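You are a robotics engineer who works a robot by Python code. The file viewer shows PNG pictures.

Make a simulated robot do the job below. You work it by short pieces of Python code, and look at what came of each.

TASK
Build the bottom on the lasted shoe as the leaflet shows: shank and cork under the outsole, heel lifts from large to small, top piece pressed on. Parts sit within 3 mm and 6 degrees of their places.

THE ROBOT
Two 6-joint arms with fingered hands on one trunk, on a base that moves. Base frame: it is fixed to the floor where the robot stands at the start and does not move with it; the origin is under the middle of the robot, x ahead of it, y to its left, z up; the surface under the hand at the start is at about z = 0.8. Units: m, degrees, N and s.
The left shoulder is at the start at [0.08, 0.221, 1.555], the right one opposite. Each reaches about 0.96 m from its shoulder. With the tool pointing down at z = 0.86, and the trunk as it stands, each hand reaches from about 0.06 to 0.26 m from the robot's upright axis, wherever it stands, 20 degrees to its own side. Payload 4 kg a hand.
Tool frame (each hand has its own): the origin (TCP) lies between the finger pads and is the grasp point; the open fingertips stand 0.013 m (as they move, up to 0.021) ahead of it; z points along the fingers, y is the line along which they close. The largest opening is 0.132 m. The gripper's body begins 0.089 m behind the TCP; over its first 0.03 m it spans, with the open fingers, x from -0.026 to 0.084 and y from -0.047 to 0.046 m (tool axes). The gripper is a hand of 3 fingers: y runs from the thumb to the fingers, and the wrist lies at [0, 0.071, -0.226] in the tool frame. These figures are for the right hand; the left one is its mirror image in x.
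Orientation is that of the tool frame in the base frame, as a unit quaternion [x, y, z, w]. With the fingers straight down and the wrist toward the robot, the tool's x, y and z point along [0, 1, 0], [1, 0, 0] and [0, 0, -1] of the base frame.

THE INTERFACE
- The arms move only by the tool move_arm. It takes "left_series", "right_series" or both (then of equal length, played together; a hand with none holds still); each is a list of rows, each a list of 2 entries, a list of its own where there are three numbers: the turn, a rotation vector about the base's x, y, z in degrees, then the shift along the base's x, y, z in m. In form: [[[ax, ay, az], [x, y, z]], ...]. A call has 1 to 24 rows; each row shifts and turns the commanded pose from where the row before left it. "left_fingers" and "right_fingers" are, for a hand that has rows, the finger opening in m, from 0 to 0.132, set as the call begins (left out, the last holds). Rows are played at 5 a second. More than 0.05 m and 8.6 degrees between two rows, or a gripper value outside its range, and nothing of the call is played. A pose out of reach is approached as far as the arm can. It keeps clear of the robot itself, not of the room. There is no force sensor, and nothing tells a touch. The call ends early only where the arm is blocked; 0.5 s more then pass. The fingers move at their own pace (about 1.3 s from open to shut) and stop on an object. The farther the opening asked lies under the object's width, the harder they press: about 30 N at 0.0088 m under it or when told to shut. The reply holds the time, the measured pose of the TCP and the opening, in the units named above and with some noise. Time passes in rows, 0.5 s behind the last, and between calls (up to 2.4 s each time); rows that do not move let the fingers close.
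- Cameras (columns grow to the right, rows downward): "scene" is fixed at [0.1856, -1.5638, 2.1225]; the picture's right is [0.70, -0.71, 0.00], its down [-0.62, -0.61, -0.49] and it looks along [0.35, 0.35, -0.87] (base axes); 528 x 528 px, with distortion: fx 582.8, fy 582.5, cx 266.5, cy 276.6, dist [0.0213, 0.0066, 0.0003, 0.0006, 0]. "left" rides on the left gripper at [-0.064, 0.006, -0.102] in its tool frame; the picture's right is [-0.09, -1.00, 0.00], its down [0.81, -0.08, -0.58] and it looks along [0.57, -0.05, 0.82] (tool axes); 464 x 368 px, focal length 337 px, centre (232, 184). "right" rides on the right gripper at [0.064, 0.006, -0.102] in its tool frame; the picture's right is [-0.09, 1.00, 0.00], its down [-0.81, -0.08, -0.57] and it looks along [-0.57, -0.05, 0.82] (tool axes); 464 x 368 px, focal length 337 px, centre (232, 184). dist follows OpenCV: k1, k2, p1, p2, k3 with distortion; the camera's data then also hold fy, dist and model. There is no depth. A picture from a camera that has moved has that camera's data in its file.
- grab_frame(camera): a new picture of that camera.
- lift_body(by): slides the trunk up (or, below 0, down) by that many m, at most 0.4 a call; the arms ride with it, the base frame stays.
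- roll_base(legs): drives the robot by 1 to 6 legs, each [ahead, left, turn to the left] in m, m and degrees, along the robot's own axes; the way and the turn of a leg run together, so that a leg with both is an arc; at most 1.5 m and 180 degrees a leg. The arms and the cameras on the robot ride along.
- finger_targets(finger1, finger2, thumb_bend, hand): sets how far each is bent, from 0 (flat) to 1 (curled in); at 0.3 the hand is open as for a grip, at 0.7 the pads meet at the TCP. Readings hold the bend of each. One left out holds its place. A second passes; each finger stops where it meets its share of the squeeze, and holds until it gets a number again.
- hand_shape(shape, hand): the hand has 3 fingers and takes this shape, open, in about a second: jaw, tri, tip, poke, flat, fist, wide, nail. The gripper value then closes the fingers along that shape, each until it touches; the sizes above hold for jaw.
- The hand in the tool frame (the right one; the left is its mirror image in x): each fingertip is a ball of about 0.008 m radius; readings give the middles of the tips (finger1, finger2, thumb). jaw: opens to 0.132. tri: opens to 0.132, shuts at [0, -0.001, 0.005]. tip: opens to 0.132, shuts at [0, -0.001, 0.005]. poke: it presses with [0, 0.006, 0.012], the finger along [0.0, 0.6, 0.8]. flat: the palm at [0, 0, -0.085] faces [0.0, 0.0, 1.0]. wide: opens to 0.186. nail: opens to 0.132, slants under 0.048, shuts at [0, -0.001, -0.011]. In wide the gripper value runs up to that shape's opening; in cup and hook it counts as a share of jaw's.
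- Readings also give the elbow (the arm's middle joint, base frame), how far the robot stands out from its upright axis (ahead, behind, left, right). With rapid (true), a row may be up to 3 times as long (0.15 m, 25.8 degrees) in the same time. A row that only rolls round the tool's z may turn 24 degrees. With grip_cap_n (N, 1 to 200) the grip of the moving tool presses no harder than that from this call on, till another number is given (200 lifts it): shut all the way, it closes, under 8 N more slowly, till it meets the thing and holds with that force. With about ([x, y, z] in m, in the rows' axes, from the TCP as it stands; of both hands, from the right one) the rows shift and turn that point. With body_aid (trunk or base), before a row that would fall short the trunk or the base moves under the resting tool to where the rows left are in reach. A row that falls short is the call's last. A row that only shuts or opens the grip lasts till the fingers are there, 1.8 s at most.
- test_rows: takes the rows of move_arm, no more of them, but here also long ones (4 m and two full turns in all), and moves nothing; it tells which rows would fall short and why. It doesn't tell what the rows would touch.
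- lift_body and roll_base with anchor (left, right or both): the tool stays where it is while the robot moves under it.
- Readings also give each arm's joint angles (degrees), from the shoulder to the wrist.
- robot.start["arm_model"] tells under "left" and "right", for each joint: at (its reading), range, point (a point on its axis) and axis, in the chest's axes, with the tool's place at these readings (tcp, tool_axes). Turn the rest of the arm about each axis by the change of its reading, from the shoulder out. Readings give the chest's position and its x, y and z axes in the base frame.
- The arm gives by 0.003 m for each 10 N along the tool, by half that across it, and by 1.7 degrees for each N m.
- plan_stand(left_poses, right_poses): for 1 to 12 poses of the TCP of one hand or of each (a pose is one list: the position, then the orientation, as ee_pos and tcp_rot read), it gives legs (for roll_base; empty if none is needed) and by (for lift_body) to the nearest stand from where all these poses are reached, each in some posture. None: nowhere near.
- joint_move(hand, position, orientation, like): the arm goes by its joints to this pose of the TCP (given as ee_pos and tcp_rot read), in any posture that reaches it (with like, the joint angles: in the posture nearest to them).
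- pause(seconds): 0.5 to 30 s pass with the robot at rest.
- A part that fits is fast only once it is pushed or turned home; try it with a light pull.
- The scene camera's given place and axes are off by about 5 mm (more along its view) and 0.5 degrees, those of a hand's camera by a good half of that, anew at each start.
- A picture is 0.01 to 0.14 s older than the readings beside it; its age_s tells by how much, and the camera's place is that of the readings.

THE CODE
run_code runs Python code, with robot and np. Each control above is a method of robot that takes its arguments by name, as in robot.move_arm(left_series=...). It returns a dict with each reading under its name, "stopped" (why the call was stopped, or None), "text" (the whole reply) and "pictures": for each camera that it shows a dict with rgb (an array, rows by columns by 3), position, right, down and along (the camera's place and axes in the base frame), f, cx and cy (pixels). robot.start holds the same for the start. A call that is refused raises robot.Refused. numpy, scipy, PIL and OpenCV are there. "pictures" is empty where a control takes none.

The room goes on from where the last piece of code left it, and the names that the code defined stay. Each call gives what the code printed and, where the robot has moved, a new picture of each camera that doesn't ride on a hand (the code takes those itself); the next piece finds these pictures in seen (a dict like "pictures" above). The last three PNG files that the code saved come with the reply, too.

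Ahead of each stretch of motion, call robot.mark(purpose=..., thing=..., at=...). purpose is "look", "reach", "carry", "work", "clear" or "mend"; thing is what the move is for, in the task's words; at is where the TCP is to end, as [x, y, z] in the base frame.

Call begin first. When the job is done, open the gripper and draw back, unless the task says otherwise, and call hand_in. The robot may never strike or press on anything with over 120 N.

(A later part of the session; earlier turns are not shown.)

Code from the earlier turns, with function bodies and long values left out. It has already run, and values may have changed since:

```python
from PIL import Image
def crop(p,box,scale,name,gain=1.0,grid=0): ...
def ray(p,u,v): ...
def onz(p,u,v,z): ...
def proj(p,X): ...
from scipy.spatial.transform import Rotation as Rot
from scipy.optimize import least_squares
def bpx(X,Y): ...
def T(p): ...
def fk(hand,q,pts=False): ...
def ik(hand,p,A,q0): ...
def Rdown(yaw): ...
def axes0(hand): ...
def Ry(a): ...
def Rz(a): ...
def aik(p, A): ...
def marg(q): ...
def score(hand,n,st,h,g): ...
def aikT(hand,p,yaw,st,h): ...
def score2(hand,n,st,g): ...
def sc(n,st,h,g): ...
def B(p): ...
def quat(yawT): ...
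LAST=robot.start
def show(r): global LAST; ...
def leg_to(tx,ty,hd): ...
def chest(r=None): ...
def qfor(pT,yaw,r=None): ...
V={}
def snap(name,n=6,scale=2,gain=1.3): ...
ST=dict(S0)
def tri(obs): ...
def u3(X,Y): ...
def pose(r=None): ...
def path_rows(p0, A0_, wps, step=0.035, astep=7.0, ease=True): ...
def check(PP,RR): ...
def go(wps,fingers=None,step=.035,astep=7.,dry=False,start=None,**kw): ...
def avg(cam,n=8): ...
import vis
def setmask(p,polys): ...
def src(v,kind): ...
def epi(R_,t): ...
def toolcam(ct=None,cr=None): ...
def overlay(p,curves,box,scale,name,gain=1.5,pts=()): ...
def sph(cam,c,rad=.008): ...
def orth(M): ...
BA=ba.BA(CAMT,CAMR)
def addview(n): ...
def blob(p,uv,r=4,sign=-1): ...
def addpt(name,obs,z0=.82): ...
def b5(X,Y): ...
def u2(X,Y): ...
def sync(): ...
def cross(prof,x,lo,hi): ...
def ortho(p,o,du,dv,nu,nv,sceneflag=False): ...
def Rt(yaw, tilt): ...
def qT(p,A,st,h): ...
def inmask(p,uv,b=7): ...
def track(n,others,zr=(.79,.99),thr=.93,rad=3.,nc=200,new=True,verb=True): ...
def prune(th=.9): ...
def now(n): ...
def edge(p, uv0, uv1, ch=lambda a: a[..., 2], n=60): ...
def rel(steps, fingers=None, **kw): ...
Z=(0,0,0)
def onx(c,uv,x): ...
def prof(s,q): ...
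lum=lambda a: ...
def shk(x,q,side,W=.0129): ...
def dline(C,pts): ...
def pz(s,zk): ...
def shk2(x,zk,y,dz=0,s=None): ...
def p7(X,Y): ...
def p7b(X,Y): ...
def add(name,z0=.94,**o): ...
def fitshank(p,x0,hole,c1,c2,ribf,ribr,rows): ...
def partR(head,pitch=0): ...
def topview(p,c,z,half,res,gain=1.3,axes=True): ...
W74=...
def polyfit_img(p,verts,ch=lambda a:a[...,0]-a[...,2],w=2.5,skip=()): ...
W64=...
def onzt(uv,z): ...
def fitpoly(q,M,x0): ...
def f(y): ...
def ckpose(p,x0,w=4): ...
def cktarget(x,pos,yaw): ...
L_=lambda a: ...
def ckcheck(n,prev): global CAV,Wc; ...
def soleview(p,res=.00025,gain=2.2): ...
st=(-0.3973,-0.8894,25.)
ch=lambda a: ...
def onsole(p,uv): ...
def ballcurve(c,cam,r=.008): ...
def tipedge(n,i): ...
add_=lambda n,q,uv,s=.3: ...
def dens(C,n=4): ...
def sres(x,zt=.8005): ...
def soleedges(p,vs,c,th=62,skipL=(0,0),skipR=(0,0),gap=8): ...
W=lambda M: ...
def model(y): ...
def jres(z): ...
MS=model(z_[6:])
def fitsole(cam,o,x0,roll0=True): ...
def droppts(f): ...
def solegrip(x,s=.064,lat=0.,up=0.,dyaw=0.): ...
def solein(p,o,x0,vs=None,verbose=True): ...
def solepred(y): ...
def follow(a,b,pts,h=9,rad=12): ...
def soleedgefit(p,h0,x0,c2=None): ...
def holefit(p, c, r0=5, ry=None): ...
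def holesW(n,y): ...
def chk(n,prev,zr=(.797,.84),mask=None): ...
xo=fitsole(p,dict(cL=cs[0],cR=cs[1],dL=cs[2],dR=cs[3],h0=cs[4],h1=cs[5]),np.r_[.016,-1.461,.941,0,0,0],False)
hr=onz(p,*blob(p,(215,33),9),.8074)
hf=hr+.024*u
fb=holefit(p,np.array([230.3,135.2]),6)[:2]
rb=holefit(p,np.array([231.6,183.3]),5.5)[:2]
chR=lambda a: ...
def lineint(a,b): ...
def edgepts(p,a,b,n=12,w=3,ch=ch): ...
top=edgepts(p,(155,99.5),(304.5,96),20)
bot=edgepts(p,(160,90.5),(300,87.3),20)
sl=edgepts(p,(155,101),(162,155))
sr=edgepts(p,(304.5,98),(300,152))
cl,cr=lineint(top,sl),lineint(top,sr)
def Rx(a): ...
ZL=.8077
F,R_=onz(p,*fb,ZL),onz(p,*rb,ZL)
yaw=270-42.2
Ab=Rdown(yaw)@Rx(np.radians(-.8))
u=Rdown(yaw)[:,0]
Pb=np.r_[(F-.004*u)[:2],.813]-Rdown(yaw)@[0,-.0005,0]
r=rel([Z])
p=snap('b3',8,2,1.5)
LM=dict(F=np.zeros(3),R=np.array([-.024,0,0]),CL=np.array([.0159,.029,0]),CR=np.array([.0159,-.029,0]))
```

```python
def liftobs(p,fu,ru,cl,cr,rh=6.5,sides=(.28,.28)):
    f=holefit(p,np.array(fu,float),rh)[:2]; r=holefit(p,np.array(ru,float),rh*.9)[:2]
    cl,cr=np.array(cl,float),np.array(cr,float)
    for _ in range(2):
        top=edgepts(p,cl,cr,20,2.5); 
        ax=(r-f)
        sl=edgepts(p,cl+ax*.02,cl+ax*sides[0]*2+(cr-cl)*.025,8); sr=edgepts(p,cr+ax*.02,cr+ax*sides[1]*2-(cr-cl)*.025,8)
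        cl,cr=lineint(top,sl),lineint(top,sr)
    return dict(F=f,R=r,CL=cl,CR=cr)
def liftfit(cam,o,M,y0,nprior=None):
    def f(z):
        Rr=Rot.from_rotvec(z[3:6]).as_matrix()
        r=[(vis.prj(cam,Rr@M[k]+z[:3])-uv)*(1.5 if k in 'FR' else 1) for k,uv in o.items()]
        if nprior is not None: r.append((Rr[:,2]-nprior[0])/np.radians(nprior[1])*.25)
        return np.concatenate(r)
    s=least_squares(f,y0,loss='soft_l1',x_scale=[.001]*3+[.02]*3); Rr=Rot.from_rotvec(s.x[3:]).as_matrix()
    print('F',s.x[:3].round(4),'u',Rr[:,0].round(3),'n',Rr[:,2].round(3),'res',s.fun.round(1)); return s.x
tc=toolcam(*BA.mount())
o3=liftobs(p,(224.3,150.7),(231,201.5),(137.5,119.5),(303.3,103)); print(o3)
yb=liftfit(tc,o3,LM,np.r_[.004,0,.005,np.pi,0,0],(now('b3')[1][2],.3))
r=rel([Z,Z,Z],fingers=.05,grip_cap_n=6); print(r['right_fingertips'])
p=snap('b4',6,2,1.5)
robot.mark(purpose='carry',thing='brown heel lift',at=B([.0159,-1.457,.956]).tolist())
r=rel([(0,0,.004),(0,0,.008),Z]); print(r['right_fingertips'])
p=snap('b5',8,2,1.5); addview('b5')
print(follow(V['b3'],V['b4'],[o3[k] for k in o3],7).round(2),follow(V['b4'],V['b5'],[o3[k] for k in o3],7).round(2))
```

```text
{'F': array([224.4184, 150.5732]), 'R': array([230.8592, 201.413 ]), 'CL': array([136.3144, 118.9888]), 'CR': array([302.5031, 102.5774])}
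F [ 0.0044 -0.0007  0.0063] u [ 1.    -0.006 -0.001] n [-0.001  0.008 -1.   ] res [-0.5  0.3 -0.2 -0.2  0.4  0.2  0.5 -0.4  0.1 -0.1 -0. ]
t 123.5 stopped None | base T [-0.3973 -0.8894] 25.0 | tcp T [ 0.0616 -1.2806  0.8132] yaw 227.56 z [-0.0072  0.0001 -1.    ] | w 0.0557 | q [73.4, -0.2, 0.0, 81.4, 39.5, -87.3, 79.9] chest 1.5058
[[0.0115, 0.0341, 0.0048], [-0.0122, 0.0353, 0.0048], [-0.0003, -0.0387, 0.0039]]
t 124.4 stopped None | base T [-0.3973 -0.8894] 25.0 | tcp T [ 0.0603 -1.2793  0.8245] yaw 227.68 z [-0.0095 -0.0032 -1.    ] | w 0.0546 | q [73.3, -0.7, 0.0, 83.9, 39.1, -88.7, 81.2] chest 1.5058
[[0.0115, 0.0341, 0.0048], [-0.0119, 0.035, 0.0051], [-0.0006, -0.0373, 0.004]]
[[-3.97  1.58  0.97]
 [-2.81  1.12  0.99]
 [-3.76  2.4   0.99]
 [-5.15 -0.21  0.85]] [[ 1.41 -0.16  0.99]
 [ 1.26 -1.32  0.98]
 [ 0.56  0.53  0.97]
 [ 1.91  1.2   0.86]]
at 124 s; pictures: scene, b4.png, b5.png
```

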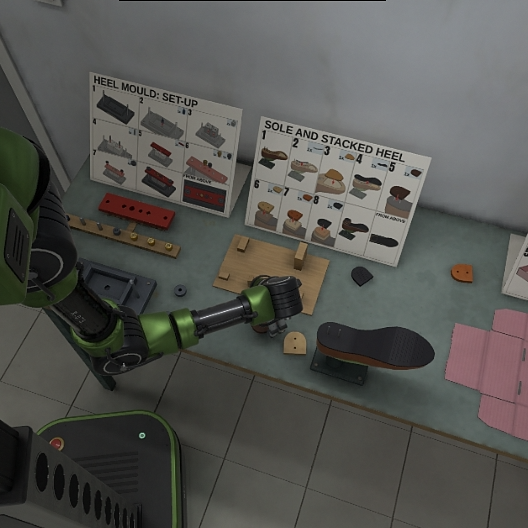

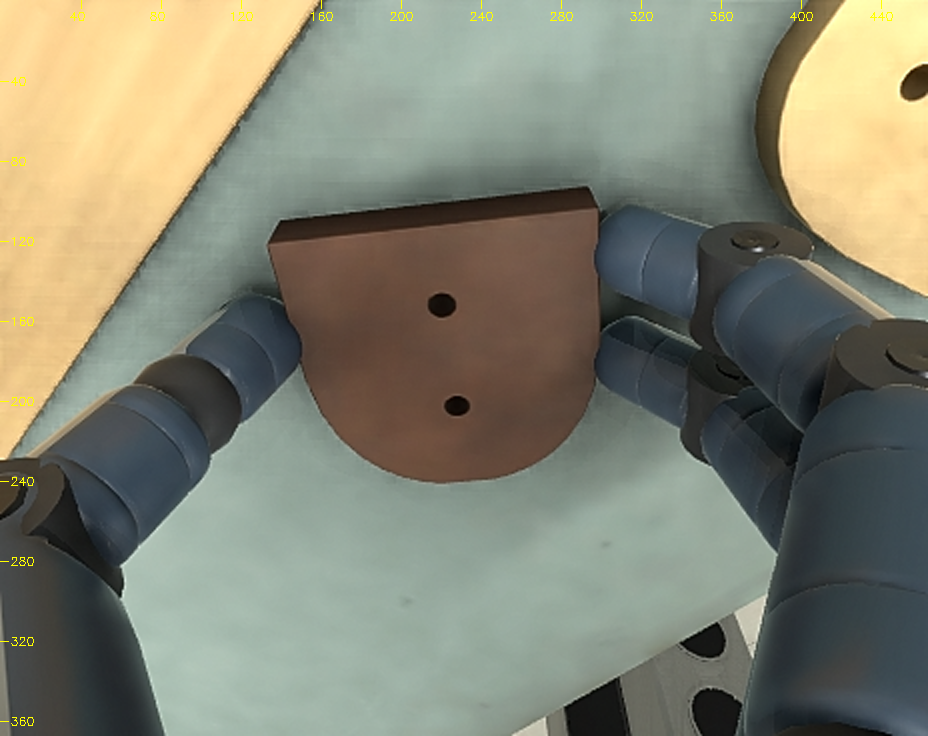

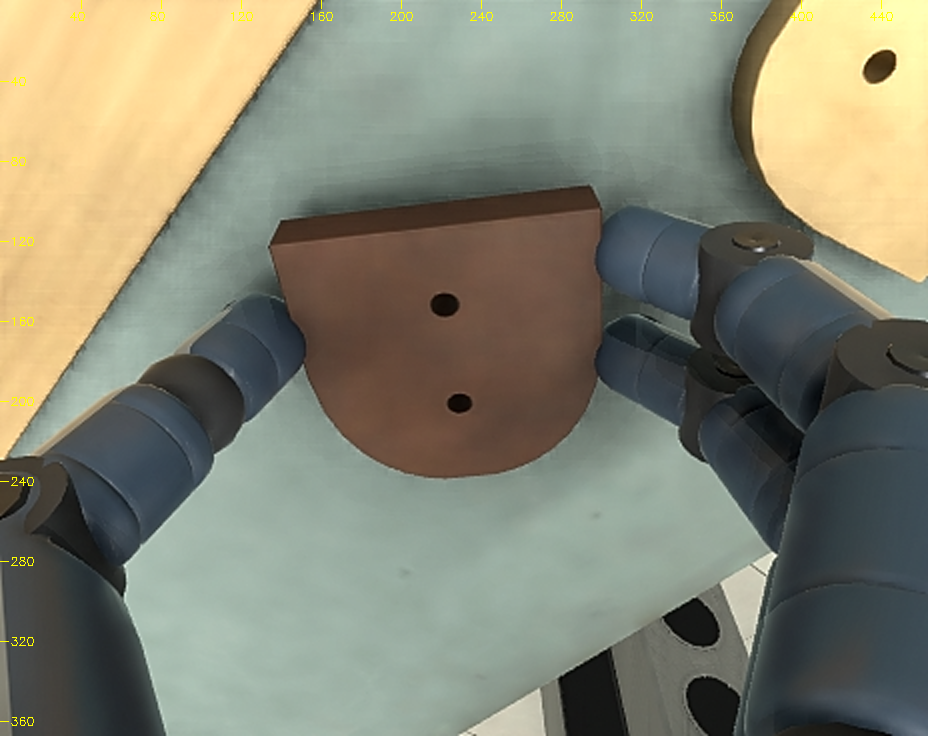

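```python
o5_=liftobs(p,(221.9,152),(229.3,201.2),(134,122),(300,103.6)); yb=liftfit(tc,o5_,LM,yb)
r=go([(pose()[0]+[0,-.003,.022],Rdown(223))],step=.012)
r=rel([Z,Z]); print(r['right_fingertips'])
p=snap('b6',8,2,1.5); addview('b6')
o6_=liftobs(p,o5_['F'],o5_['R'],o5_['CL'],o5_['CR']); yb=liftfit(tc,o6_,LM,yb); print({k:(o6_[k]-o5_[k]).round(2) for k in o6_})
```

```text
F [ 0.004  -0.0016  0.0062] u [ 0.999 -0.017 -0.035] n [-0.035  0.01  -0.999] res [ 0.   0.2 -0.  -0.1 -0.  -0.1 -0.  -0.1]
3 rows; margins [27, 27, 27, 27]
t 125.4 stopped None | base T [-0.3973 -0.8894] 25.0 | tcp T [ 0.0605 -1.2835  0.847 ] yaw 223.27 z [-0.0028 -0.0004 -1.    ] | w 0.0546 | q [74.0, -1.9, 0.0, 88.8, 39.8, -89.1, 86.2] chest 1.5058
t 126.0 stopped None | base T [-0.3973 -0.8894] 25.0 | tcp T [ 0.0603 -1.2836  0.8468] yaw 223.27 z [-0.0028 -0.0004 -1.    ] | w 0.0546 | q [74.0, -1.9, 0.0, 88.8, 39.8, -89.1, 86.3] chest 1.5058
[[0.0115, 0.0341, 0.0048], [-0.0117, 0.0349, 0.0041], [-0.0006, -0.0373, 0.004]]
F [ 0.0043 -0.0015  0.0057] u [ 0.999 -0.015 -0.041] n [-0.041  0.013 -0.999] res [ 0.2  0.2 -0.  -0.1 -0.1 -0.1 -0.1 -0.1]
{'F': array([-0., -0.]), 'R': array([-0.  , -0.02]), 'CL': array([-0.33,  0.05]), 'CR': array([ 0.62, -0.08])}
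at 126 s; pictures: scene, b6.png
```

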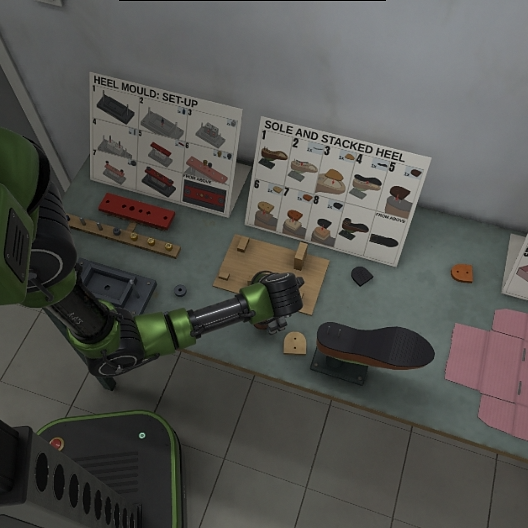

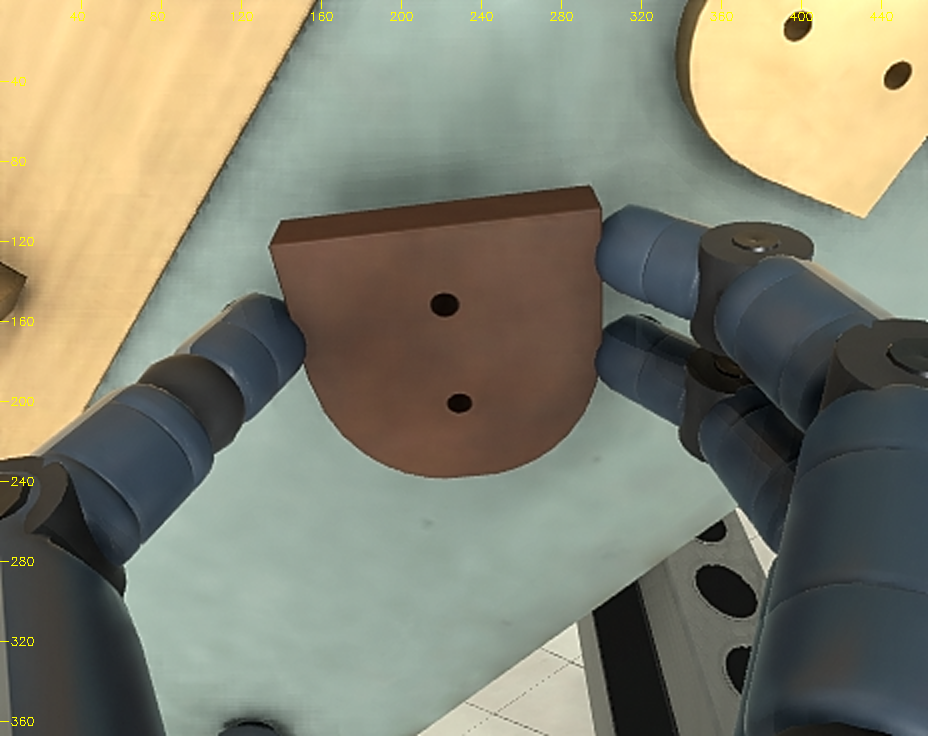

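```python
yb=(liftfit(tc,o5_,LM,yb)+liftfit(tc,o6_,LM,yb))/2
def liftgoal(y,ztop):
    d=BA.X['pinF']-BA.X['pinR']; Rw=Rz(np.arctan2(d[1],d[0])); Rl=Rot.from_rotvec(y[3:]).as_matrix(); A=Rw@Rl.T
    mid=(BA.X['pinF']+BA.X['pinR'])/2
    return np.r_[mid[:2],ztop]-A@(y[:3]+Rl@[-.012,0,0]),A
Pt,At=liftgoal(yb,BA.X['pinF'][2]+.013); print(Pt,At[:,2],np.degrees(np.arctan2(At[1,1],At[0,1])))
r=go([((.045,-1.33,.94),Rdown(202)),((.022,-1.39,.998),Rdown(186)),(Pt+[0,.042,.005],At)],step=.035,astep=7)
show(robot.pause(seconds=.5))
p=snap('b7',10,2,1.5); addview('b7'); print(vis.prj(p,np.array([BA.X['pinF'],BA.X['pinR']])))
print(follow(V['b6'],p,[o6_['F'],o6_['R']],8).round(2))
```

```text
F [ 0.004  -0.0016  0.0062] u [ 0.999 -0.017 -0.035] n [-0.035  0.01  -0.999] res [ 0.   0.2 -0.  -0.1 -0.  -0.1 -0.  -0.1]
F [ 0.0043 -0.0015  0.0057] u [ 0.999 -0.015 -0.041] n [-0.041  0.013 -0.999] res [ 0.2  0.2 -0.  -0.1 -0.1 -0.1 -0.1 -0.1]
[ 0.0143 -1.4571  0.9977] [-0.0113  0.0381 -0.9992] 179.3527322531666
8 rows; margins [26, 26, 25, 24, 24, 22, 21, 19, 18]
t 128.3 stopped None | base T [-0.3973 -0.8894] 25.0 | tcp T [ 0.0155 -1.4148  1.0043] yaw 179.49 z [-0.0121  0.0348 -0.9993] | w 0.0546 | q [89.3, 5.8, 0.0, 106.4, 35.6, -93.2, 125.1] chest 1.5058
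t 128.8 stopped None | base T [-0.3973 -0.8894] 25.0 | tcp T [ 0.0156 -1.4149  1.0042] yaw 179.43 z [-0.0111  0.0331 -0.9994] | w 0.0546 | q [89.3, 5.8, 0.0, 106.4, 35.6, -93.2, 125.0] chest 1.5059
[[209.1997  18.3549]
 [218.463   85.9462]]
[[-0.16 -0.28  0.99]
 [-0.18  0.09  0.99]]
at 129 s; pictures: scene, b7.png
```

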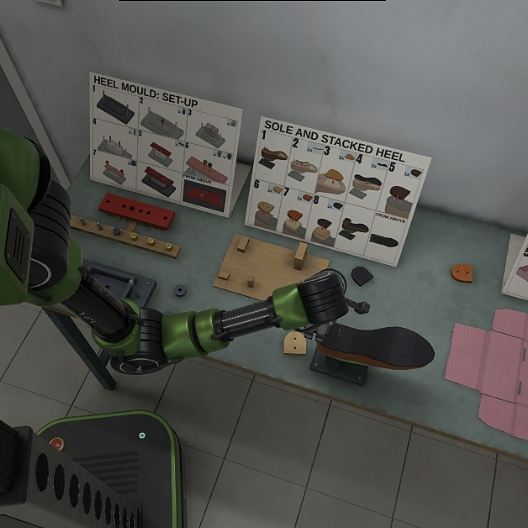

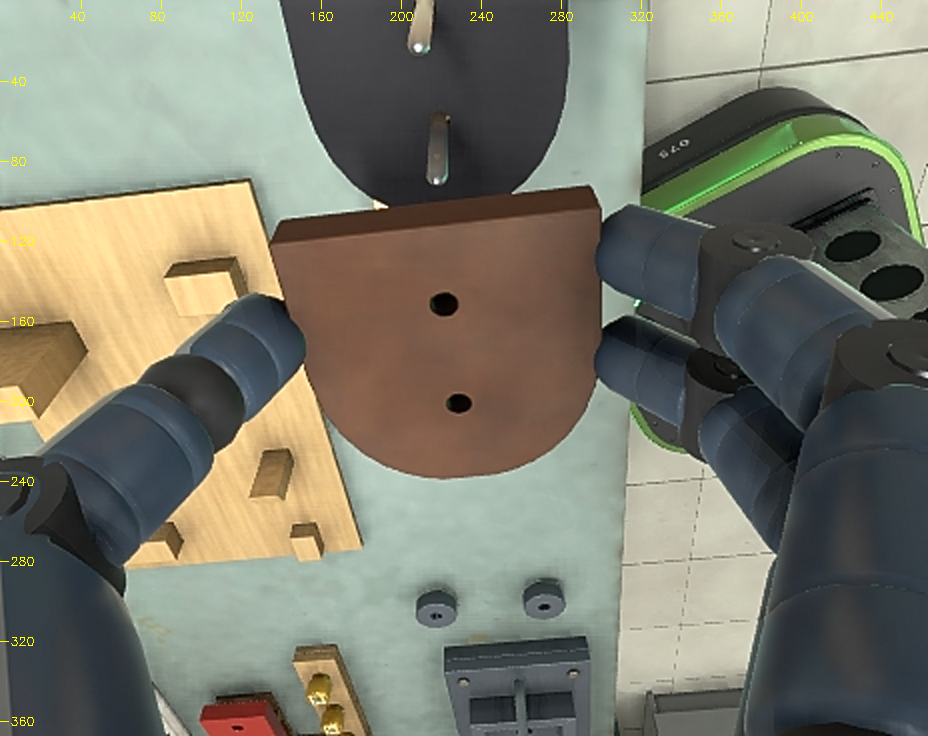

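```python
LIFTM=[[(130,108),(300,88),(305,200),(270,235),(215,245),(160,215)],[(0,225),(62,175),(115,143),(155,150),(155,190),(65,295),(88,368),(0,368)],[(464,150),(410,105),(300,95),(292,190),(345,235),(388,280),(366,368),(464,368)],[(320,0),(464,0),(464,368),(305,368)]]
setmask(p,LIFTM+[[(138,0),(290,0),(280,100),(160,100)]])
track('b7',['o21','o5','c17','s1','v1','s7'],(.797,.86),thr=.93,rad=5)
BA.solve(verbose=False); prune(); BA.solve(verbose=['b7']); sync(); print(vis.prj(p,np.array([BA.X['pinF'],BA.X['pinR']])))
tF=blob(p,(208.3,23.5),3,1); tR=blob(p,(218,90),2.5,1); print(tF,tR)
overlay(p,[],(190,0,240,105),9,'z.png',1.3,[tF,tR])
```

```text
b7 old 98 new 61
mount mm [ 1.22  0.36 -2.21] deg [0.38 0.05 0.27] f,k [0.     0.0003] pts 971
  b7 143 med 0.17 [-0.52 -0.98  0.51] [-0.06  0.09 -0.02]
[[208.1825  21.5903]
 [217.5065  88.2522]]
[208.5331  23.3402] [217.5782  90.2081]
at 129 s; pictures: z.png
```

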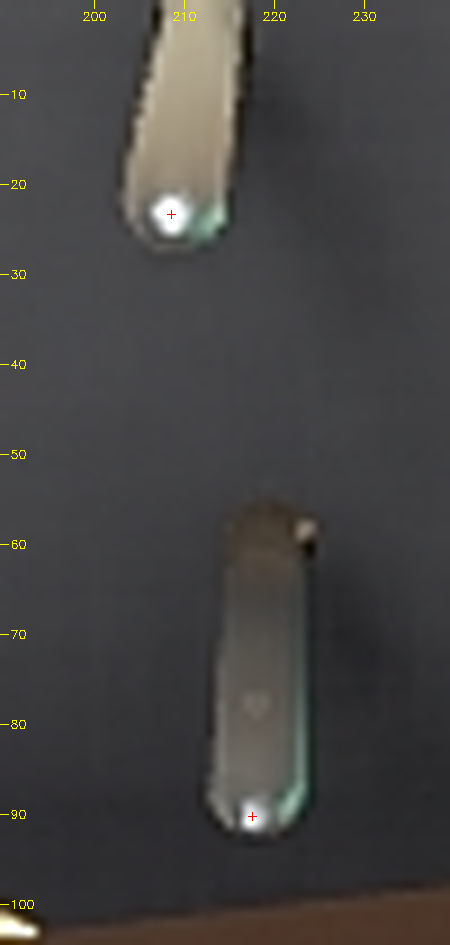

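```python
add_('b7','pinF',tF,.2); add_('b7','pinR',tR,.2)
BA.solve(verbose=False); prune(); BA.solve(verbose=['b7']); sync(); print(BA.res[('b7','pinF')],BA.res[('b7','pinR')],BA.X['pinF'],BA.X['pinR'])
tc=toolcam(*BA.mount())
def liftnow(p,o0,M,y,ref=None):
    o=liftobs(p,o0['F'],o0['R'],o0['CL'],o0['CR']); return o,liftfit(tc,o,M,y)
o7_,y7=liftnow(p,o6_,LM,yb)
y7=(y7+liftfit(tc,o5_,LM,yb)+liftfit(tc,o6_,LM,yb))/3
def holeoff(n,y,th=.01):
    P_,A_=now(n); Rl=Rot.from_rotvec(y[3:]).as_matrix()
    return np.array([P_+A_@(y[:3]+Rl@[x,0,-th])-BA.X[q] for x,q in ((0,'pinF'),(-.024,'pinR'))])
e=holeoff('b7',y7); print(e)
d=-e.mean(0)+[0,0,.003]; dy=np.degrees((e[1,0]-e[0,0])/.024); print(d,dy)
r=rel([d*[.3,.3,0],(d*[.4,.4,.2],(0,0,dy*.5)),(d*[.24,.24,.4],(0,0,dy*.5)),d*[.06,.06,.4],Z,Z])
p=snap('b8',10,2,1.5); addview('b8'); setmask(p,LIFTM+[[(130,0),(300,0),(300,100),(130,110)]])
track('b8',['b7','o21','o5','c17','s1'],(.797,.86),thr=.93,rad=5)
BA.solve(verbose=False); prune(); BA.solve(verbose=['b8']); sync(); print(holeoff('b8',y7)); print(follow(V['b7'],p,[o6_['F'],o6_['R']],8).round(2))
```

```text
mount mm [ 1.34  0.28 -2.29] deg [0.37 0.06 0.28] f,k [0.0003 0.0004] pts 970
  b7 142 med 0.17 [-0.49 -1.36 -0.14] [0.04 0.02 0.01]
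[-0.0558  0.0244] [ 0.1327 -0.1702] [ 0.0158 -1.4609  0.9787] [ 0.0157 -1.437   0.9788]
F [ 0.0046 -0.0017  0.0053] u [ 0.999 -0.013 -0.037] n [-0.037  0.015 -0.999] res [ 0.2  0.2 -0.  -0.1 -0.1 -0.2 -0.2 -0. ]
F [ 0.0042 -0.0017  0.006 ] u [ 0.999 -0.017 -0.035] n [-0.035  0.01  -0.999] res [ 0.   0.2 -0.  -0.1 -0.  -0.1 -0.  -0.1]
F [ 0.0044 -0.0016  0.0055] u [ 0.999 -0.015 -0.042] n [-0.041  0.013 -0.999] res [ 0.2  0.2 -0.  -0.1 -0.1 -0.1 -0.1 -0.1]
[[0.0003 0.0405 0.0089]
 [0.0002 0.0406 0.0088]]
[-0.0002 -0.0406 -0.0059] -0.07810838121889209
t 130.4 stopped None | base T [-0.3973 -0.8894] 25.0 | tcp T [ 0.0153 -1.4553  0.9957] yaw 178.92 z [-0.012   0.0349 -0.9993] | w 0.0546 | q [91.4, 10.9, 0.0, 98.9, 36.0, -92.1, 122.3] chest 1.5059
b8 old 111 new 72
mount mm [ 1.35  0.22 -2.42] deg [0.37 0.08 0.3 ] f,k [0.0003 0.0005] pts 1042
  b8 174 med 0.12 [-0.44 -0.75  0.66] [ 0.02 -0.    0.04]
[[0.0006 0.0008 0.0019]
 [0.0008 0.0008 0.0018]]
[[-0.07 -0.    1.  ]
 [-0.09 -0.03  1.  ]]
at 130 s; pictures: scene, b8.png
```

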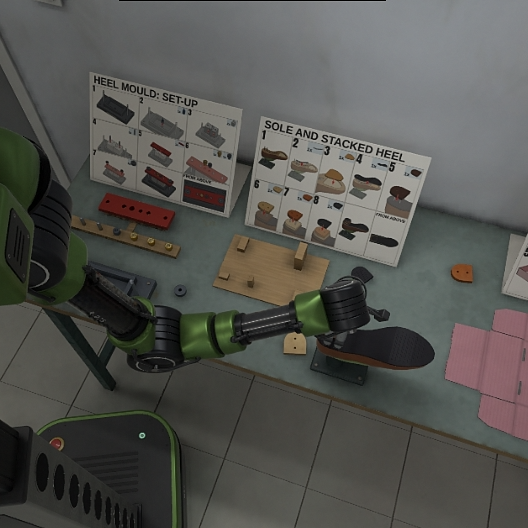

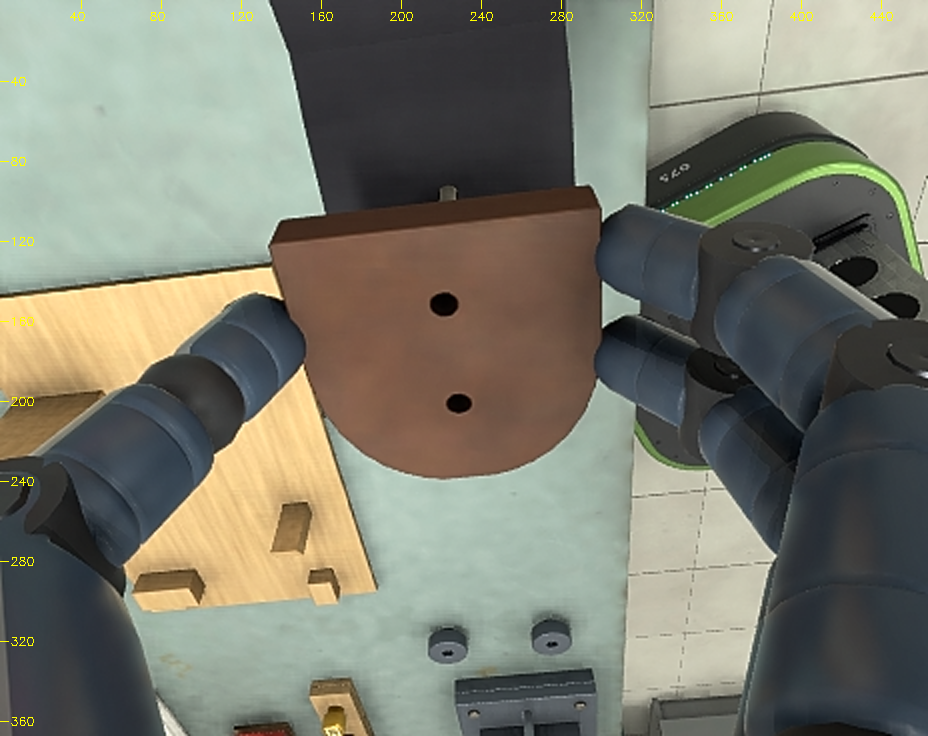

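```python
pf=np.r_[BA.X['pinF'][:2],.9402]
Rs=Rot.from_rotvec(xo[3:]).as_matrix(); cc=np.array([xo[:3]+Rs@MS[k] for k in('cL','cR')])
ims=[]
t=np.linspace(0,2*np.pi,30); circ=lambda c,r:c+r*np.c_[np.cos(t),np.sin(t),0*t]
overlay(p,[vis.prj(p,circ(pf,.002)),vis.prj(p,circ(pf+[0,0,.01],.002))],(208,82,238,112),12,'z.png',2.5); ims.append(np.array(Image.open('z.png')))
for c in vis.prj(p,cc):
    b=(int(c[0])-15,max(int(c[1])-15,0),int(c[0])+15,max(int(c[1])-15,0)+30); overlay(p,[],b,12,'z.png',3.,[c]); ims.append(np.array(Image.open('z.png')))
Image.fromarray(np.hstack(ims)).save('z.png'); print(vis.prj(p,cc))
```

```text
[[144.9481  26.3603]
 [281.8514   8.4671]]
at 130 s; pictures: z.png
```

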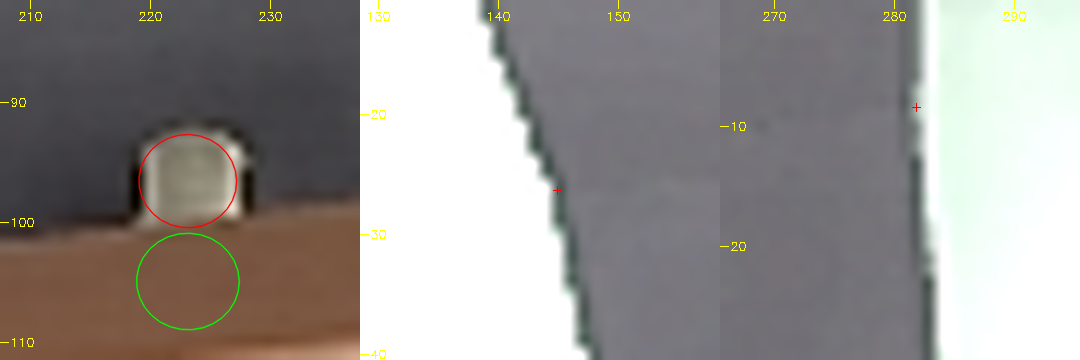

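```python
r=rel([(-.0007,-.0008,0),Z,(0,0,-.0025),(0,0,-.003),(0,0,-.0025),Z])
LM8=LIFTM+[[(130,0),(300,0),(300,100),(130,110)]]
p=chk('b9',['b8','b7','o21'],(.797,.86),LM8); print(holeoff('b9',y7)); print(follow(V['b8'],p,[o6_[k] for k in o6_],8).round(2))
```

```text
t 131.8 stopped None | base T [-0.3973 -0.8894] 25.0 | tcp T [ 0.0138 -1.4553  0.9887] yaw 178.92 z [-0.012   0.0349 -0.9993] | w 0.0546 | q [91.6, 10.6, 0.0, 97.9, 36.0, -91.2, 121.5] chest 1.5059
b9 old 168 new 0
mount mm [ 1.37  0.24 -2.54] deg [0.37 0.08 0.3 ] f,k [0.0002 0.0005] pts 1042
  b9 154 med 0.14 [ 0.14 -0.8  -0.02] [ 0.01 -0.07 -0.02]
[ 0.0139 -1.4562  0.989 ]
[[-0.0004  0.0003 -0.0057]
 [-0.0002  0.0003 -0.0058]]
[[ 0.04  0.18  0.98]
 [ 0.01 -0.01  1.  ]
 [ 0.03 -0.03  0.98]
 [ 0.01  0.    1.  ]]
at 132 s; pictures: scene, b9.png
```

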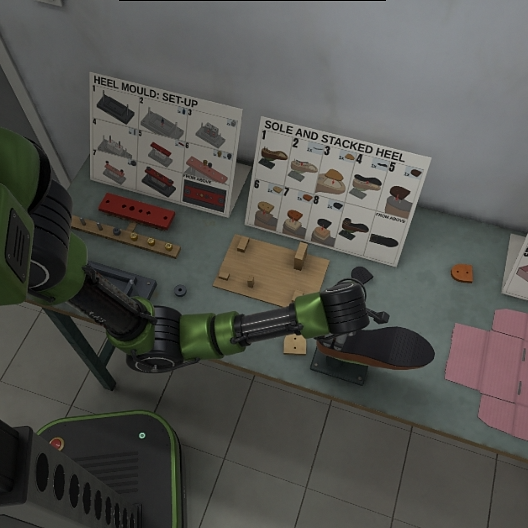

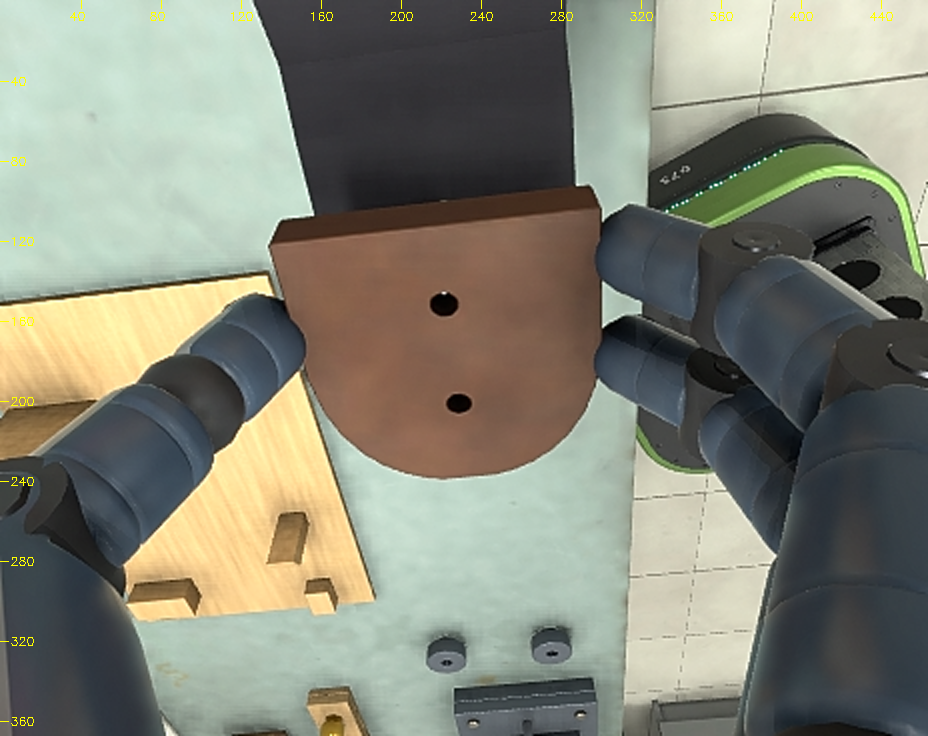

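```python
r=rel([(.0001,-.0003,-.003),(0,0,-.005),(0,0,-.006),(0,0,-.004),Z])
p=chk('b10',['b9','b8','b7','o21'],(.797,.86),LM8); print(holeoff('b10',y7)); print(follow(V['b8'],p,[o6_['CL'],o6_['CR'],(222,238)],8).round(2))
```

```text
t 133.0 stopped None | base T [-0.3973 -0.8894] 25.0 | tcp T [ 0.0139 -1.4549  0.9704] yaw 179.02 z [-0.013   0.0366 -0.9992] | w 0.0546 | q [91.6, 10.1, 0.0, 95.5, 36.0, -88.9, 119.8] chest 1.5059
b10 old 142 new 0
mount mm [ 1.35  0.25 -2.63] deg [0.37 0.07 0.3 ] f,k [0.0002 0.0006] pts 1042
  b10 130 med 0.14 [-0.67 -0.69  0.84] [-0.   -0.06 -0.01]
[ 0.0136 -1.4559  0.971 ]
[[-0.0007  0.0005 -0.0238]
 [-0.0006  0.0006 -0.0239]]
[[-0.06 -0.41  0.96]
 [-0.03 -0.01  1.  ]
 [-0.31  0.01  1.  ]]
at 133 s; pictures: scene, b10.png
```

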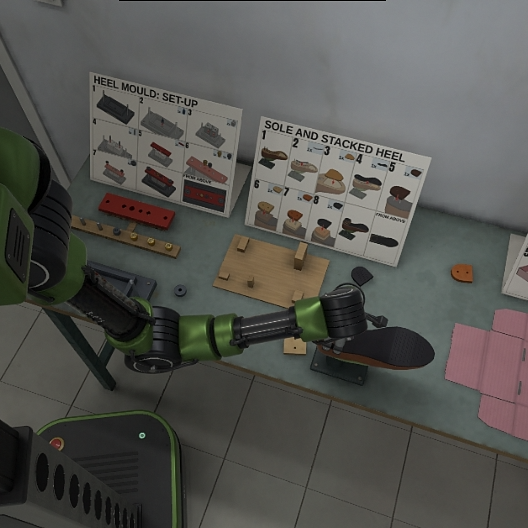

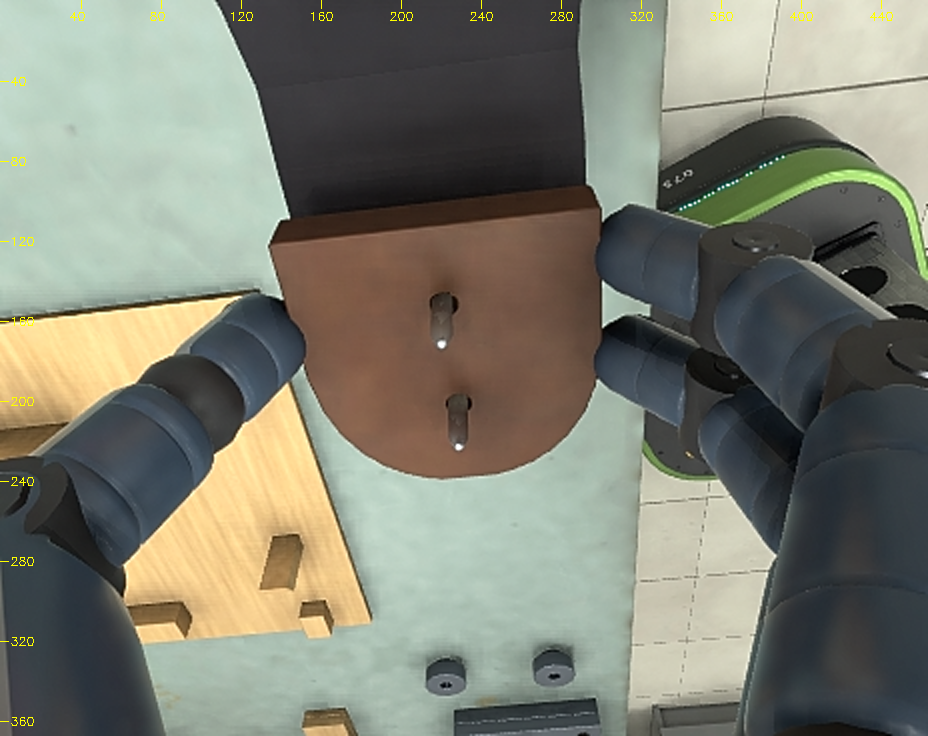

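```python
r=rel([(.0003,-.0004,-.004),(0,0,-.005),(0,0,-.0035),(0,0,-.0018),Z])
robot.mark(purpose='clear',thing='brown heel lift',at=B([.014,-1.456,1.01]).tolist())
r=rel([Z,Z],fingers=.072)
r=rel([(0,0,.012),(0,0,.024),(0,0,.016),Z])
p=snap('b11',10,2,1.5); addview('b11'); print(vis.prj(p,np.array([BA.X['pinF'],BA.X['pinR']])))
```

```text
t 134.1 stopped None | base T [-0.3973 -0.8894] 25.0 | tcp T [ 0.0146 -1.4549  0.9561] yaw 178.92 z [-0.013   0.0366 -0.9992] | w 0.0546 | q [91.5, 9.9, 0.0, 93.5, 36.1, -87.0, 118.5] chest 1.5059
t 135.5 stopped None | base T [-0.3973 -0.8894] 25.0 | tcp T [ 0.015  -1.4559  0.9554] yaw 178.92 z [-0.013   0.0366 -0.9992] | w 0.0707 | q [91.5, 9.8, 0.0, 93.4, 36.1, -86.9, 118.5] chest 1.5059
t 136.7 stopped None | base T [-0.3973 -0.8894] 25.0 | tcp T [ 0.0141 -1.4555  1.008 ] yaw 178.92 z [-0.013   0.0366 -0.9992] | w 0.0708 | q [91.6, 11.2, 0.0, 100.4, 36.1, -93.7, 123.3] chest 1.5059
[[220.6339 121.8837]
 [227.5856 167.8981]]
at 137 s; pictures: scene, b11.png
```

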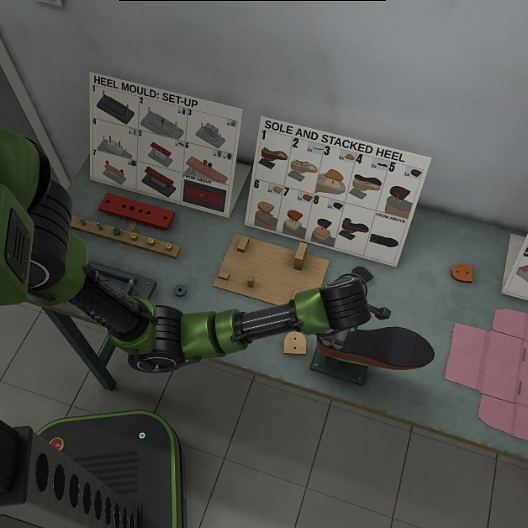

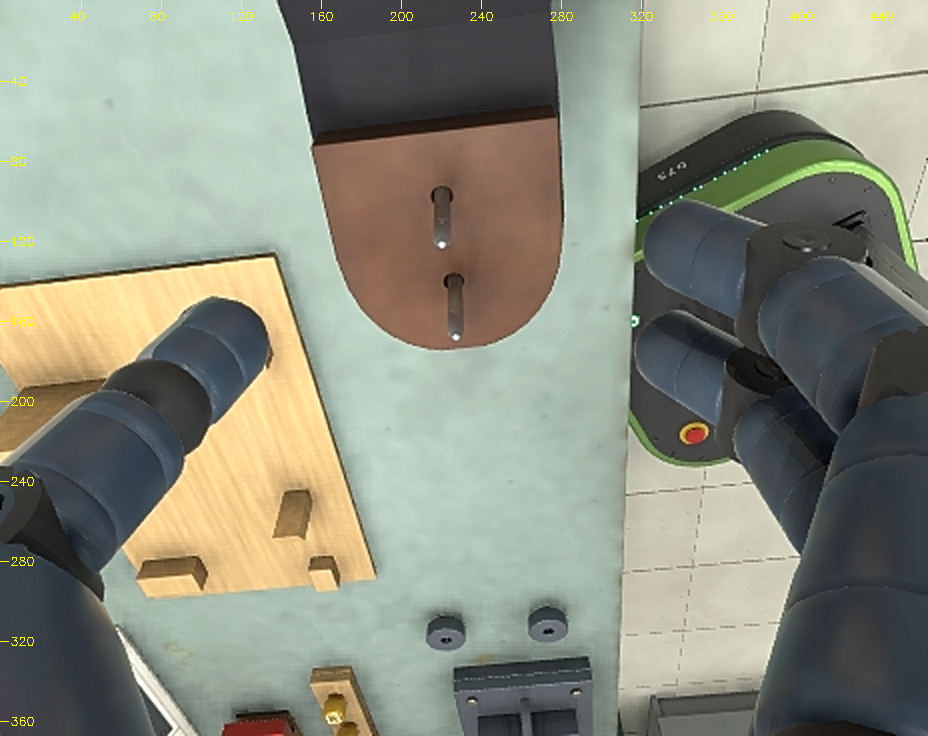

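```python
setmask(p,W74+W64+[[(318,0),(464,0),(464,368),(305,368)],[(130,0),(285,0),(285,178),(160,178)]])
add_('b11','pinF',blob(p,(220.5,122),2.5,1),.2); add_('b11','pinR',blob(p,(227.5,168.3),2.5,1),.2)
track('b11',['b10','b8','b7','o21'],(.797,.86),thr=.93,rad=4,new=False); BA.solve(verbose=False); prune(); BA.solve(verbose=['b11']); sync()
top=edgepts(p,(156,73),(277,59),20,2); sl=edgepts(p,(156.3,75),(162,105)); sr=edgepts(p,(277.3,61),(280,92)); cl,cr=lineint(top,sl),lineint(top,sr)
for z in (.949,.95,.951): a,b=onz(p,*cl,z),onz(p,*cr,z); print(z,a,b,np.linalg.norm(a-b),(a+b)/2-BA.X['pinF'])
print(BA.X['pinF'],BA.X['pinR'])
s=avg('scene',12); S2=dict(ST); S2['rgb']=s['rgb']
ims=[topview(S2,c,.8077,.05,.0002,1.5) for c in ((.027,-1.362),(.356,-1.712),(.26,-1.468))]
ims2=[topview(V['b6'],(.027,-1.362),.8077,.05,.0002,1.),topview(V['o5'],(.26,-1.468),.8077,.05,.0002,1.8),topview(V['o6'],(.26,-1.468),.8077,.05,.0002,1.8)]
Image.fromarray(np.vstack([np.hstack(ims),np.hstack(ims2)])).save('z.png')
```

```text
b11 old 198 new 0
mount mm [ 1.35  0.25 -2.59] deg [0.37 0.07 0.3 ] f,k [0.0002 0.0006] pts 1041
  b11 187 med 0.13 [-0.07  0.18 -0.5 ] [-0.11 -0.    0.04]
0.949 [ 0.0457 -1.4755  0.949 ] [-0.0138 -1.4752  0.949 ] 0.05946767707902168 [ 0.0001 -0.0146 -0.03  ]
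0.95 [ 0.0454 -1.4758  0.95  ] [-0.0137 -1.4755  0.95  ] 0.0590989006160203 [ 0.     -0.0149 -0.029 ]
0.951 [ 0.0452 -1.4761  0.951 ] [-0.0135 -1.4758  0.951 ] 0.05873012415301893 [-0.     -0.0152 -0.028 ]
[ 0.0159 -1.4607  0.979 ] [ 0.0158 -1.4368  0.979 ]
at 137 s; pictures: z.png
```

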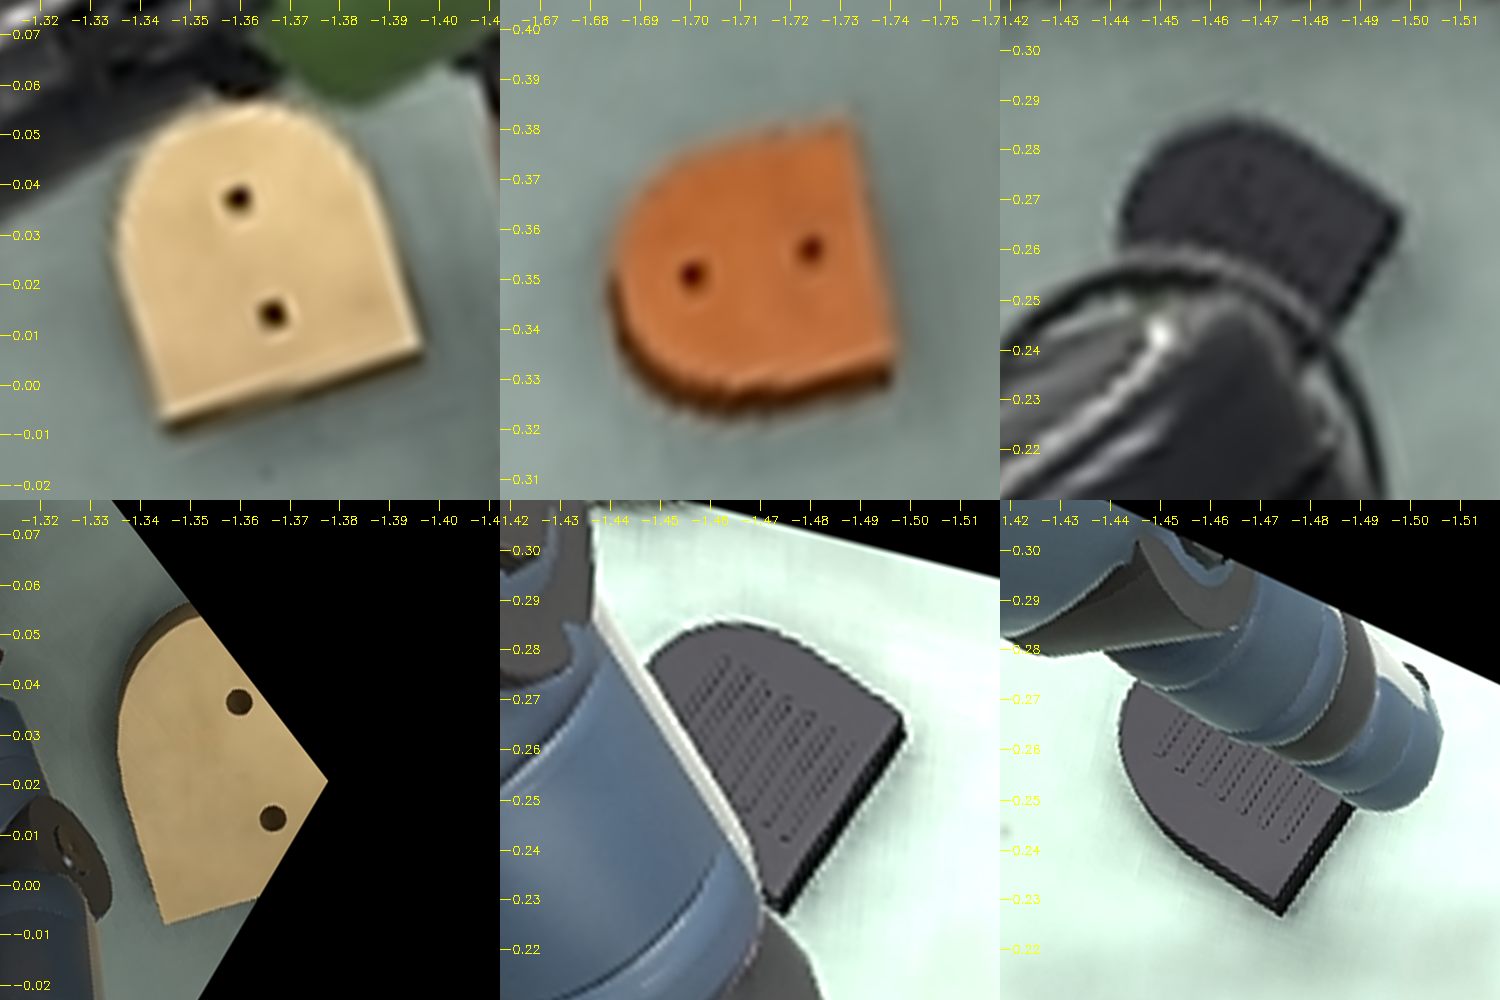

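```python
tF_,tR_=np.array([.0133,-1.3665,.8077]),np.array([.0365,-1.3597,.8077]); ut=(tF_-tR_)/np.linalg.norm(tF_-tR_); yawT=np.degrees(np.arctan2(-ut[1],-ut[0])); Gt=tF_-.0143*ut; print(yawT,Gt)
def mq(p,A,st,h):
    q=qT(p,Rdown(A) if np.isscalar(A) else A,st,h); return (round(float(marg(q))),None if q is None else q.round().astype(int).tolist())
for h in (1.53,1.556,1.58):
    print(h)
    for p_,y in [((*Gt[:2],.813),yawT),((*Gt[:2],.84),yawT),((.03,-1.33,.88),25),((.035,-1.31,.95),45),((.04,-1.31,1.04),65),((.02,-1.39,1.005),85),((.016,-1.447,1.0),90.3),((.016,-1.447,.965),90.3)]:
        print('  ',np.round(p_,3),round(y),mq(p_,y,st,h))
```

```text
16.336042889718783 [ 0.027  -1.3625  0.8077]
1.53
   [ 0.027 -1.362  0.813] 16 (19, [66, 12, 61, -33, -96, -55])
   [ 0.027 -1.362  0.84 ] 16 (14, [66, 11, 68, -34, -101, -58])
   [ 0.03 -1.33  0.88] 25 (10, [62, 4, 83, -36, -105, -66])
   [ 0.035 -1.31   0.95 ] 45 (10, [58, -1, 101, -41, -105, -87])
   [ 0.04 -1.31  1.04] 65 (11, [57, -1, 116, -41, -104, -112])
   [ 0.02  -1.39   1.005] 85 (34, [71, -1, 110, -30, -81, -134])
   [ 0.016 -1.447  1.   ] 90 (29, [78, 4, 103, -24, -75, -143])
   [ 0.016 -1.447  0.965] 90 (29, [78, 4, 98, -25, -70, -141])
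1.556
   [ 0.027 -1.362  0.813] 16 (23, [66, 15, 53, -33, -92, -52])
   [ 0.027 -1.362  0.84 ] 16 (18, [66, 12, 61, -33, -97, -55])
   [ 0.03 -1.33  0.88] 25 (13, [62, 5, 77, -36, -102, -63])
   [ 0.035 -1.31   0.95 ] 45 (13, [58, -1, 96, -40, -102, -84])
   [ 0.04 -1.31  1.04] 65 (14, [57, -2, 113, -41, -101, -109])
   [ 0.02  -1.39   1.005] 85 (36, [71, -1, 106, -30, -78, -131])
   [ 0.016 -1.447  1.   ] 90 (29, [78, 4, 99, -24, -71, -141])
   [ 0.016 -1.447  0.965] 90 (29, [78, 4, 94, -25, -66, -139])
1.58
   [ 0.027 -1.362  0.813] 16 (21, [66, 18, 43, -33, -86, -48])
   [ 0.027 -1.362  0.84 ] 16 (23, [66, 14, 54, -33, -92, -52])
   [ 0.03 -1.33  0.88] 25 (17, [62, 6, 72, -35, -98, -61])
   [ 0.035 -1.31   0.95 ] 45 (16, [58, -1, 92, -40, -99, -82])
   [ 0.04 -1.31  1.04] 65 (17, [57, -3, 110, -40, -98, -106])
   [ 0.02  -1.39   1.005] 85 (36, [71, -2, 103, -30, -74, -129])
   [ 0.016 -1.447  1.   ] 90 (29, [78, 4, 96, -25, -67, -140])
   [ 0.016 -1.447  0.965] 90 (29, [78, 4, 90, -26, -62, -137])
at 137 s; pictures: none, as the robot has not moved
```

```python
q0=np.array(LAST['right_joint angles']); q1=np.insert(qT((.04,-1.31,1.02),Rdown(56),st,1.551),2,0); print(q0,q1)
```

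```text
[ 91.6  11.2   0.  100.4  36.1 -93.7 123.3] [  57.3781   -1.1829    0.      109.1842  -41.7488 -104.7265 -100.6308]
at 137 s; pictures: none, as the robot has not moved
```

```python
Rh=Rz(np.radians(st[2])); c0=np.array([st[0],st[1],1.551])
for t_ in np.linspace(0,1,11):
    P_,A_,o=fk('right',q0+(q1-q0)*t_,True); Wd=lambda x:(Rh@(x+[.004,0,0])+c0).round(3)
    print(round(t_,1),'tcp',Wd(P_),'thumb',Wd(P_+A_@[0,-.05,.013]),'fing',Wd(P_+A_@[0,.05,.013]),'cam',Wd(P_+A_@[.08,0,-.1]),'wrist',Wd(o[5]))
```

```text
0.0 tcp [ 0.014 -1.453  1.056] thumb [ 0.063 -1.454  1.042] fing [-0.037 -1.452  1.043] cam [ 0.013 -1.537  1.153] wrist [-0.055 -1.46   1.282]
0.1 tcp [ 0.011 -1.477  1.048] thumb [ 0.056 -1.466  1.027] fing [-0.038 -1.495  1.044] cam [ 0.046 -1.527  1.161] wrist [-0.034 -1.442  1.277]
0.2 tcp [ 0.02  -1.496  1.051] thumb [ 0.056 -1.475  1.021] fing [-0.019 -1.53   1.058] cam [ 0.08  -1.502  1.164] wrist [-0.015 -1.424  1.273]
0.3 tcp [ 0.04  -1.504  1.058] thumb [ 0.063 -1.479  1.02 ] fing [ 0.018 -1.547  1.078] cam [ 0.109 -1.464  1.159] wrist [ 0.002 -1.404  1.269]
0.4 tcp [ 0.067 -1.498  1.064] thumb [ 0.073 -1.473  1.02 ] fing [ 0.066 -1.542  1.092] cam [ 0.126 -1.419  1.146] wrist [ 0.018 -1.384  1.265]
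0.5 tcp [ 0.094 -1.478  1.065] thumb [ 0.083 -1.459  1.018] fing [ 0.114 -1.515  1.095] cam [ 0.128 -1.372  1.127] wrist [ 0.033 -1.363  1.262]
0.6 tcp [ 0.113 -1.447  1.058] thumb [ 0.088 -1.439  1.013] fing [ 0.15  -1.469  1.085] cam [ 0.112 -1.329  1.108] wrist [ 0.045 -1.341  1.258]
0.7 tcp [ 0.118 -1.408  1.045] thumb [ 0.084 -1.414  1.006] fing [ 0.166 -1.413  1.064] cam [ 0.083 -1.295  1.094] wrist [ 0.057 -1.319  1.255]
0.8 tcp [ 0.107 -1.37   1.031] thumb [ 0.069 -1.389  1.001] fing [ 0.156 -1.356  1.038] cam [ 0.045 -1.274  1.09 ] wrist [ 0.066 -1.296  1.252]
0.9 tcp [ 0.079 -1.336  1.021] thumb [ 0.044 -1.367  1.   ] fing [ 0.121 -1.306  1.016] cam [ 0.006 -1.265  1.098] wrist [ 0.074 -1.274  1.249]
1.0 tcp [ 0.04 -1.31  1.02] thumb [ 0.012 -1.351  1.007] fing [ 0.068 -1.268  1.007] cam [-0.026 -1.265  1.12 ] wrist [ 0.08  -1.251  1.246]
at 137 s; pictures: none, as the robot has not moved
```

```python
Atan=Rdown(yawT)@Rx(np.radians(-.8)); Ptan=np.r_[Gt[:2],.8133]-Rdown(yawT)@[0,-.0005,0]
robot.mark(purpose='reach',thing='tan heel lift',at=B(Ptan).tolist())
show(robot.lift_body(by=.045))
r=robot.joint_move(hand='right',position=B([.04,-1.31,1.02]).tolist(),orientation=list(map(float,quat(56))),like=q1.tolist()); show(r); print(r['text'][:200])
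```

```text
t 137.9 stopped None | base T [-0.3973 -0.8894] 25.0 | tcp T [ 0.0139 -1.4553  1.0533] yaw 178.92 z [-0.013   0.0366 -0.9992] | w 0.0708 | q [91.6, 11.3, 0.0, 100.5, 36.1, -93.8, 123.4] chest 1.5487
t 143.3 stopped None | base T [-0.3973 -0.8894] 25.0 | tcp T [ 0.0412 -1.3113  1.0201] yaw 55.98 z [-0.0035  0.002  -1.    ] | w 0.0708 | q [57.4, -1.2, 0.0, 109.8, -41.8, -105.1, -101.0] chest 1.5494
clock: 143.3
left_ee_pos: [0.0965, -0.5456, 0.9388]
left_tcp_rot: [0.325, 0.913, 0.232, 0.083]
left_grip_width: 0.132
left_shape: jaw
left_bend: [0.3, 0.3, 0.3]
left_fingertips: [[-0.0116, 0.0743, 0.0
at 143 s; pictures: scene
```

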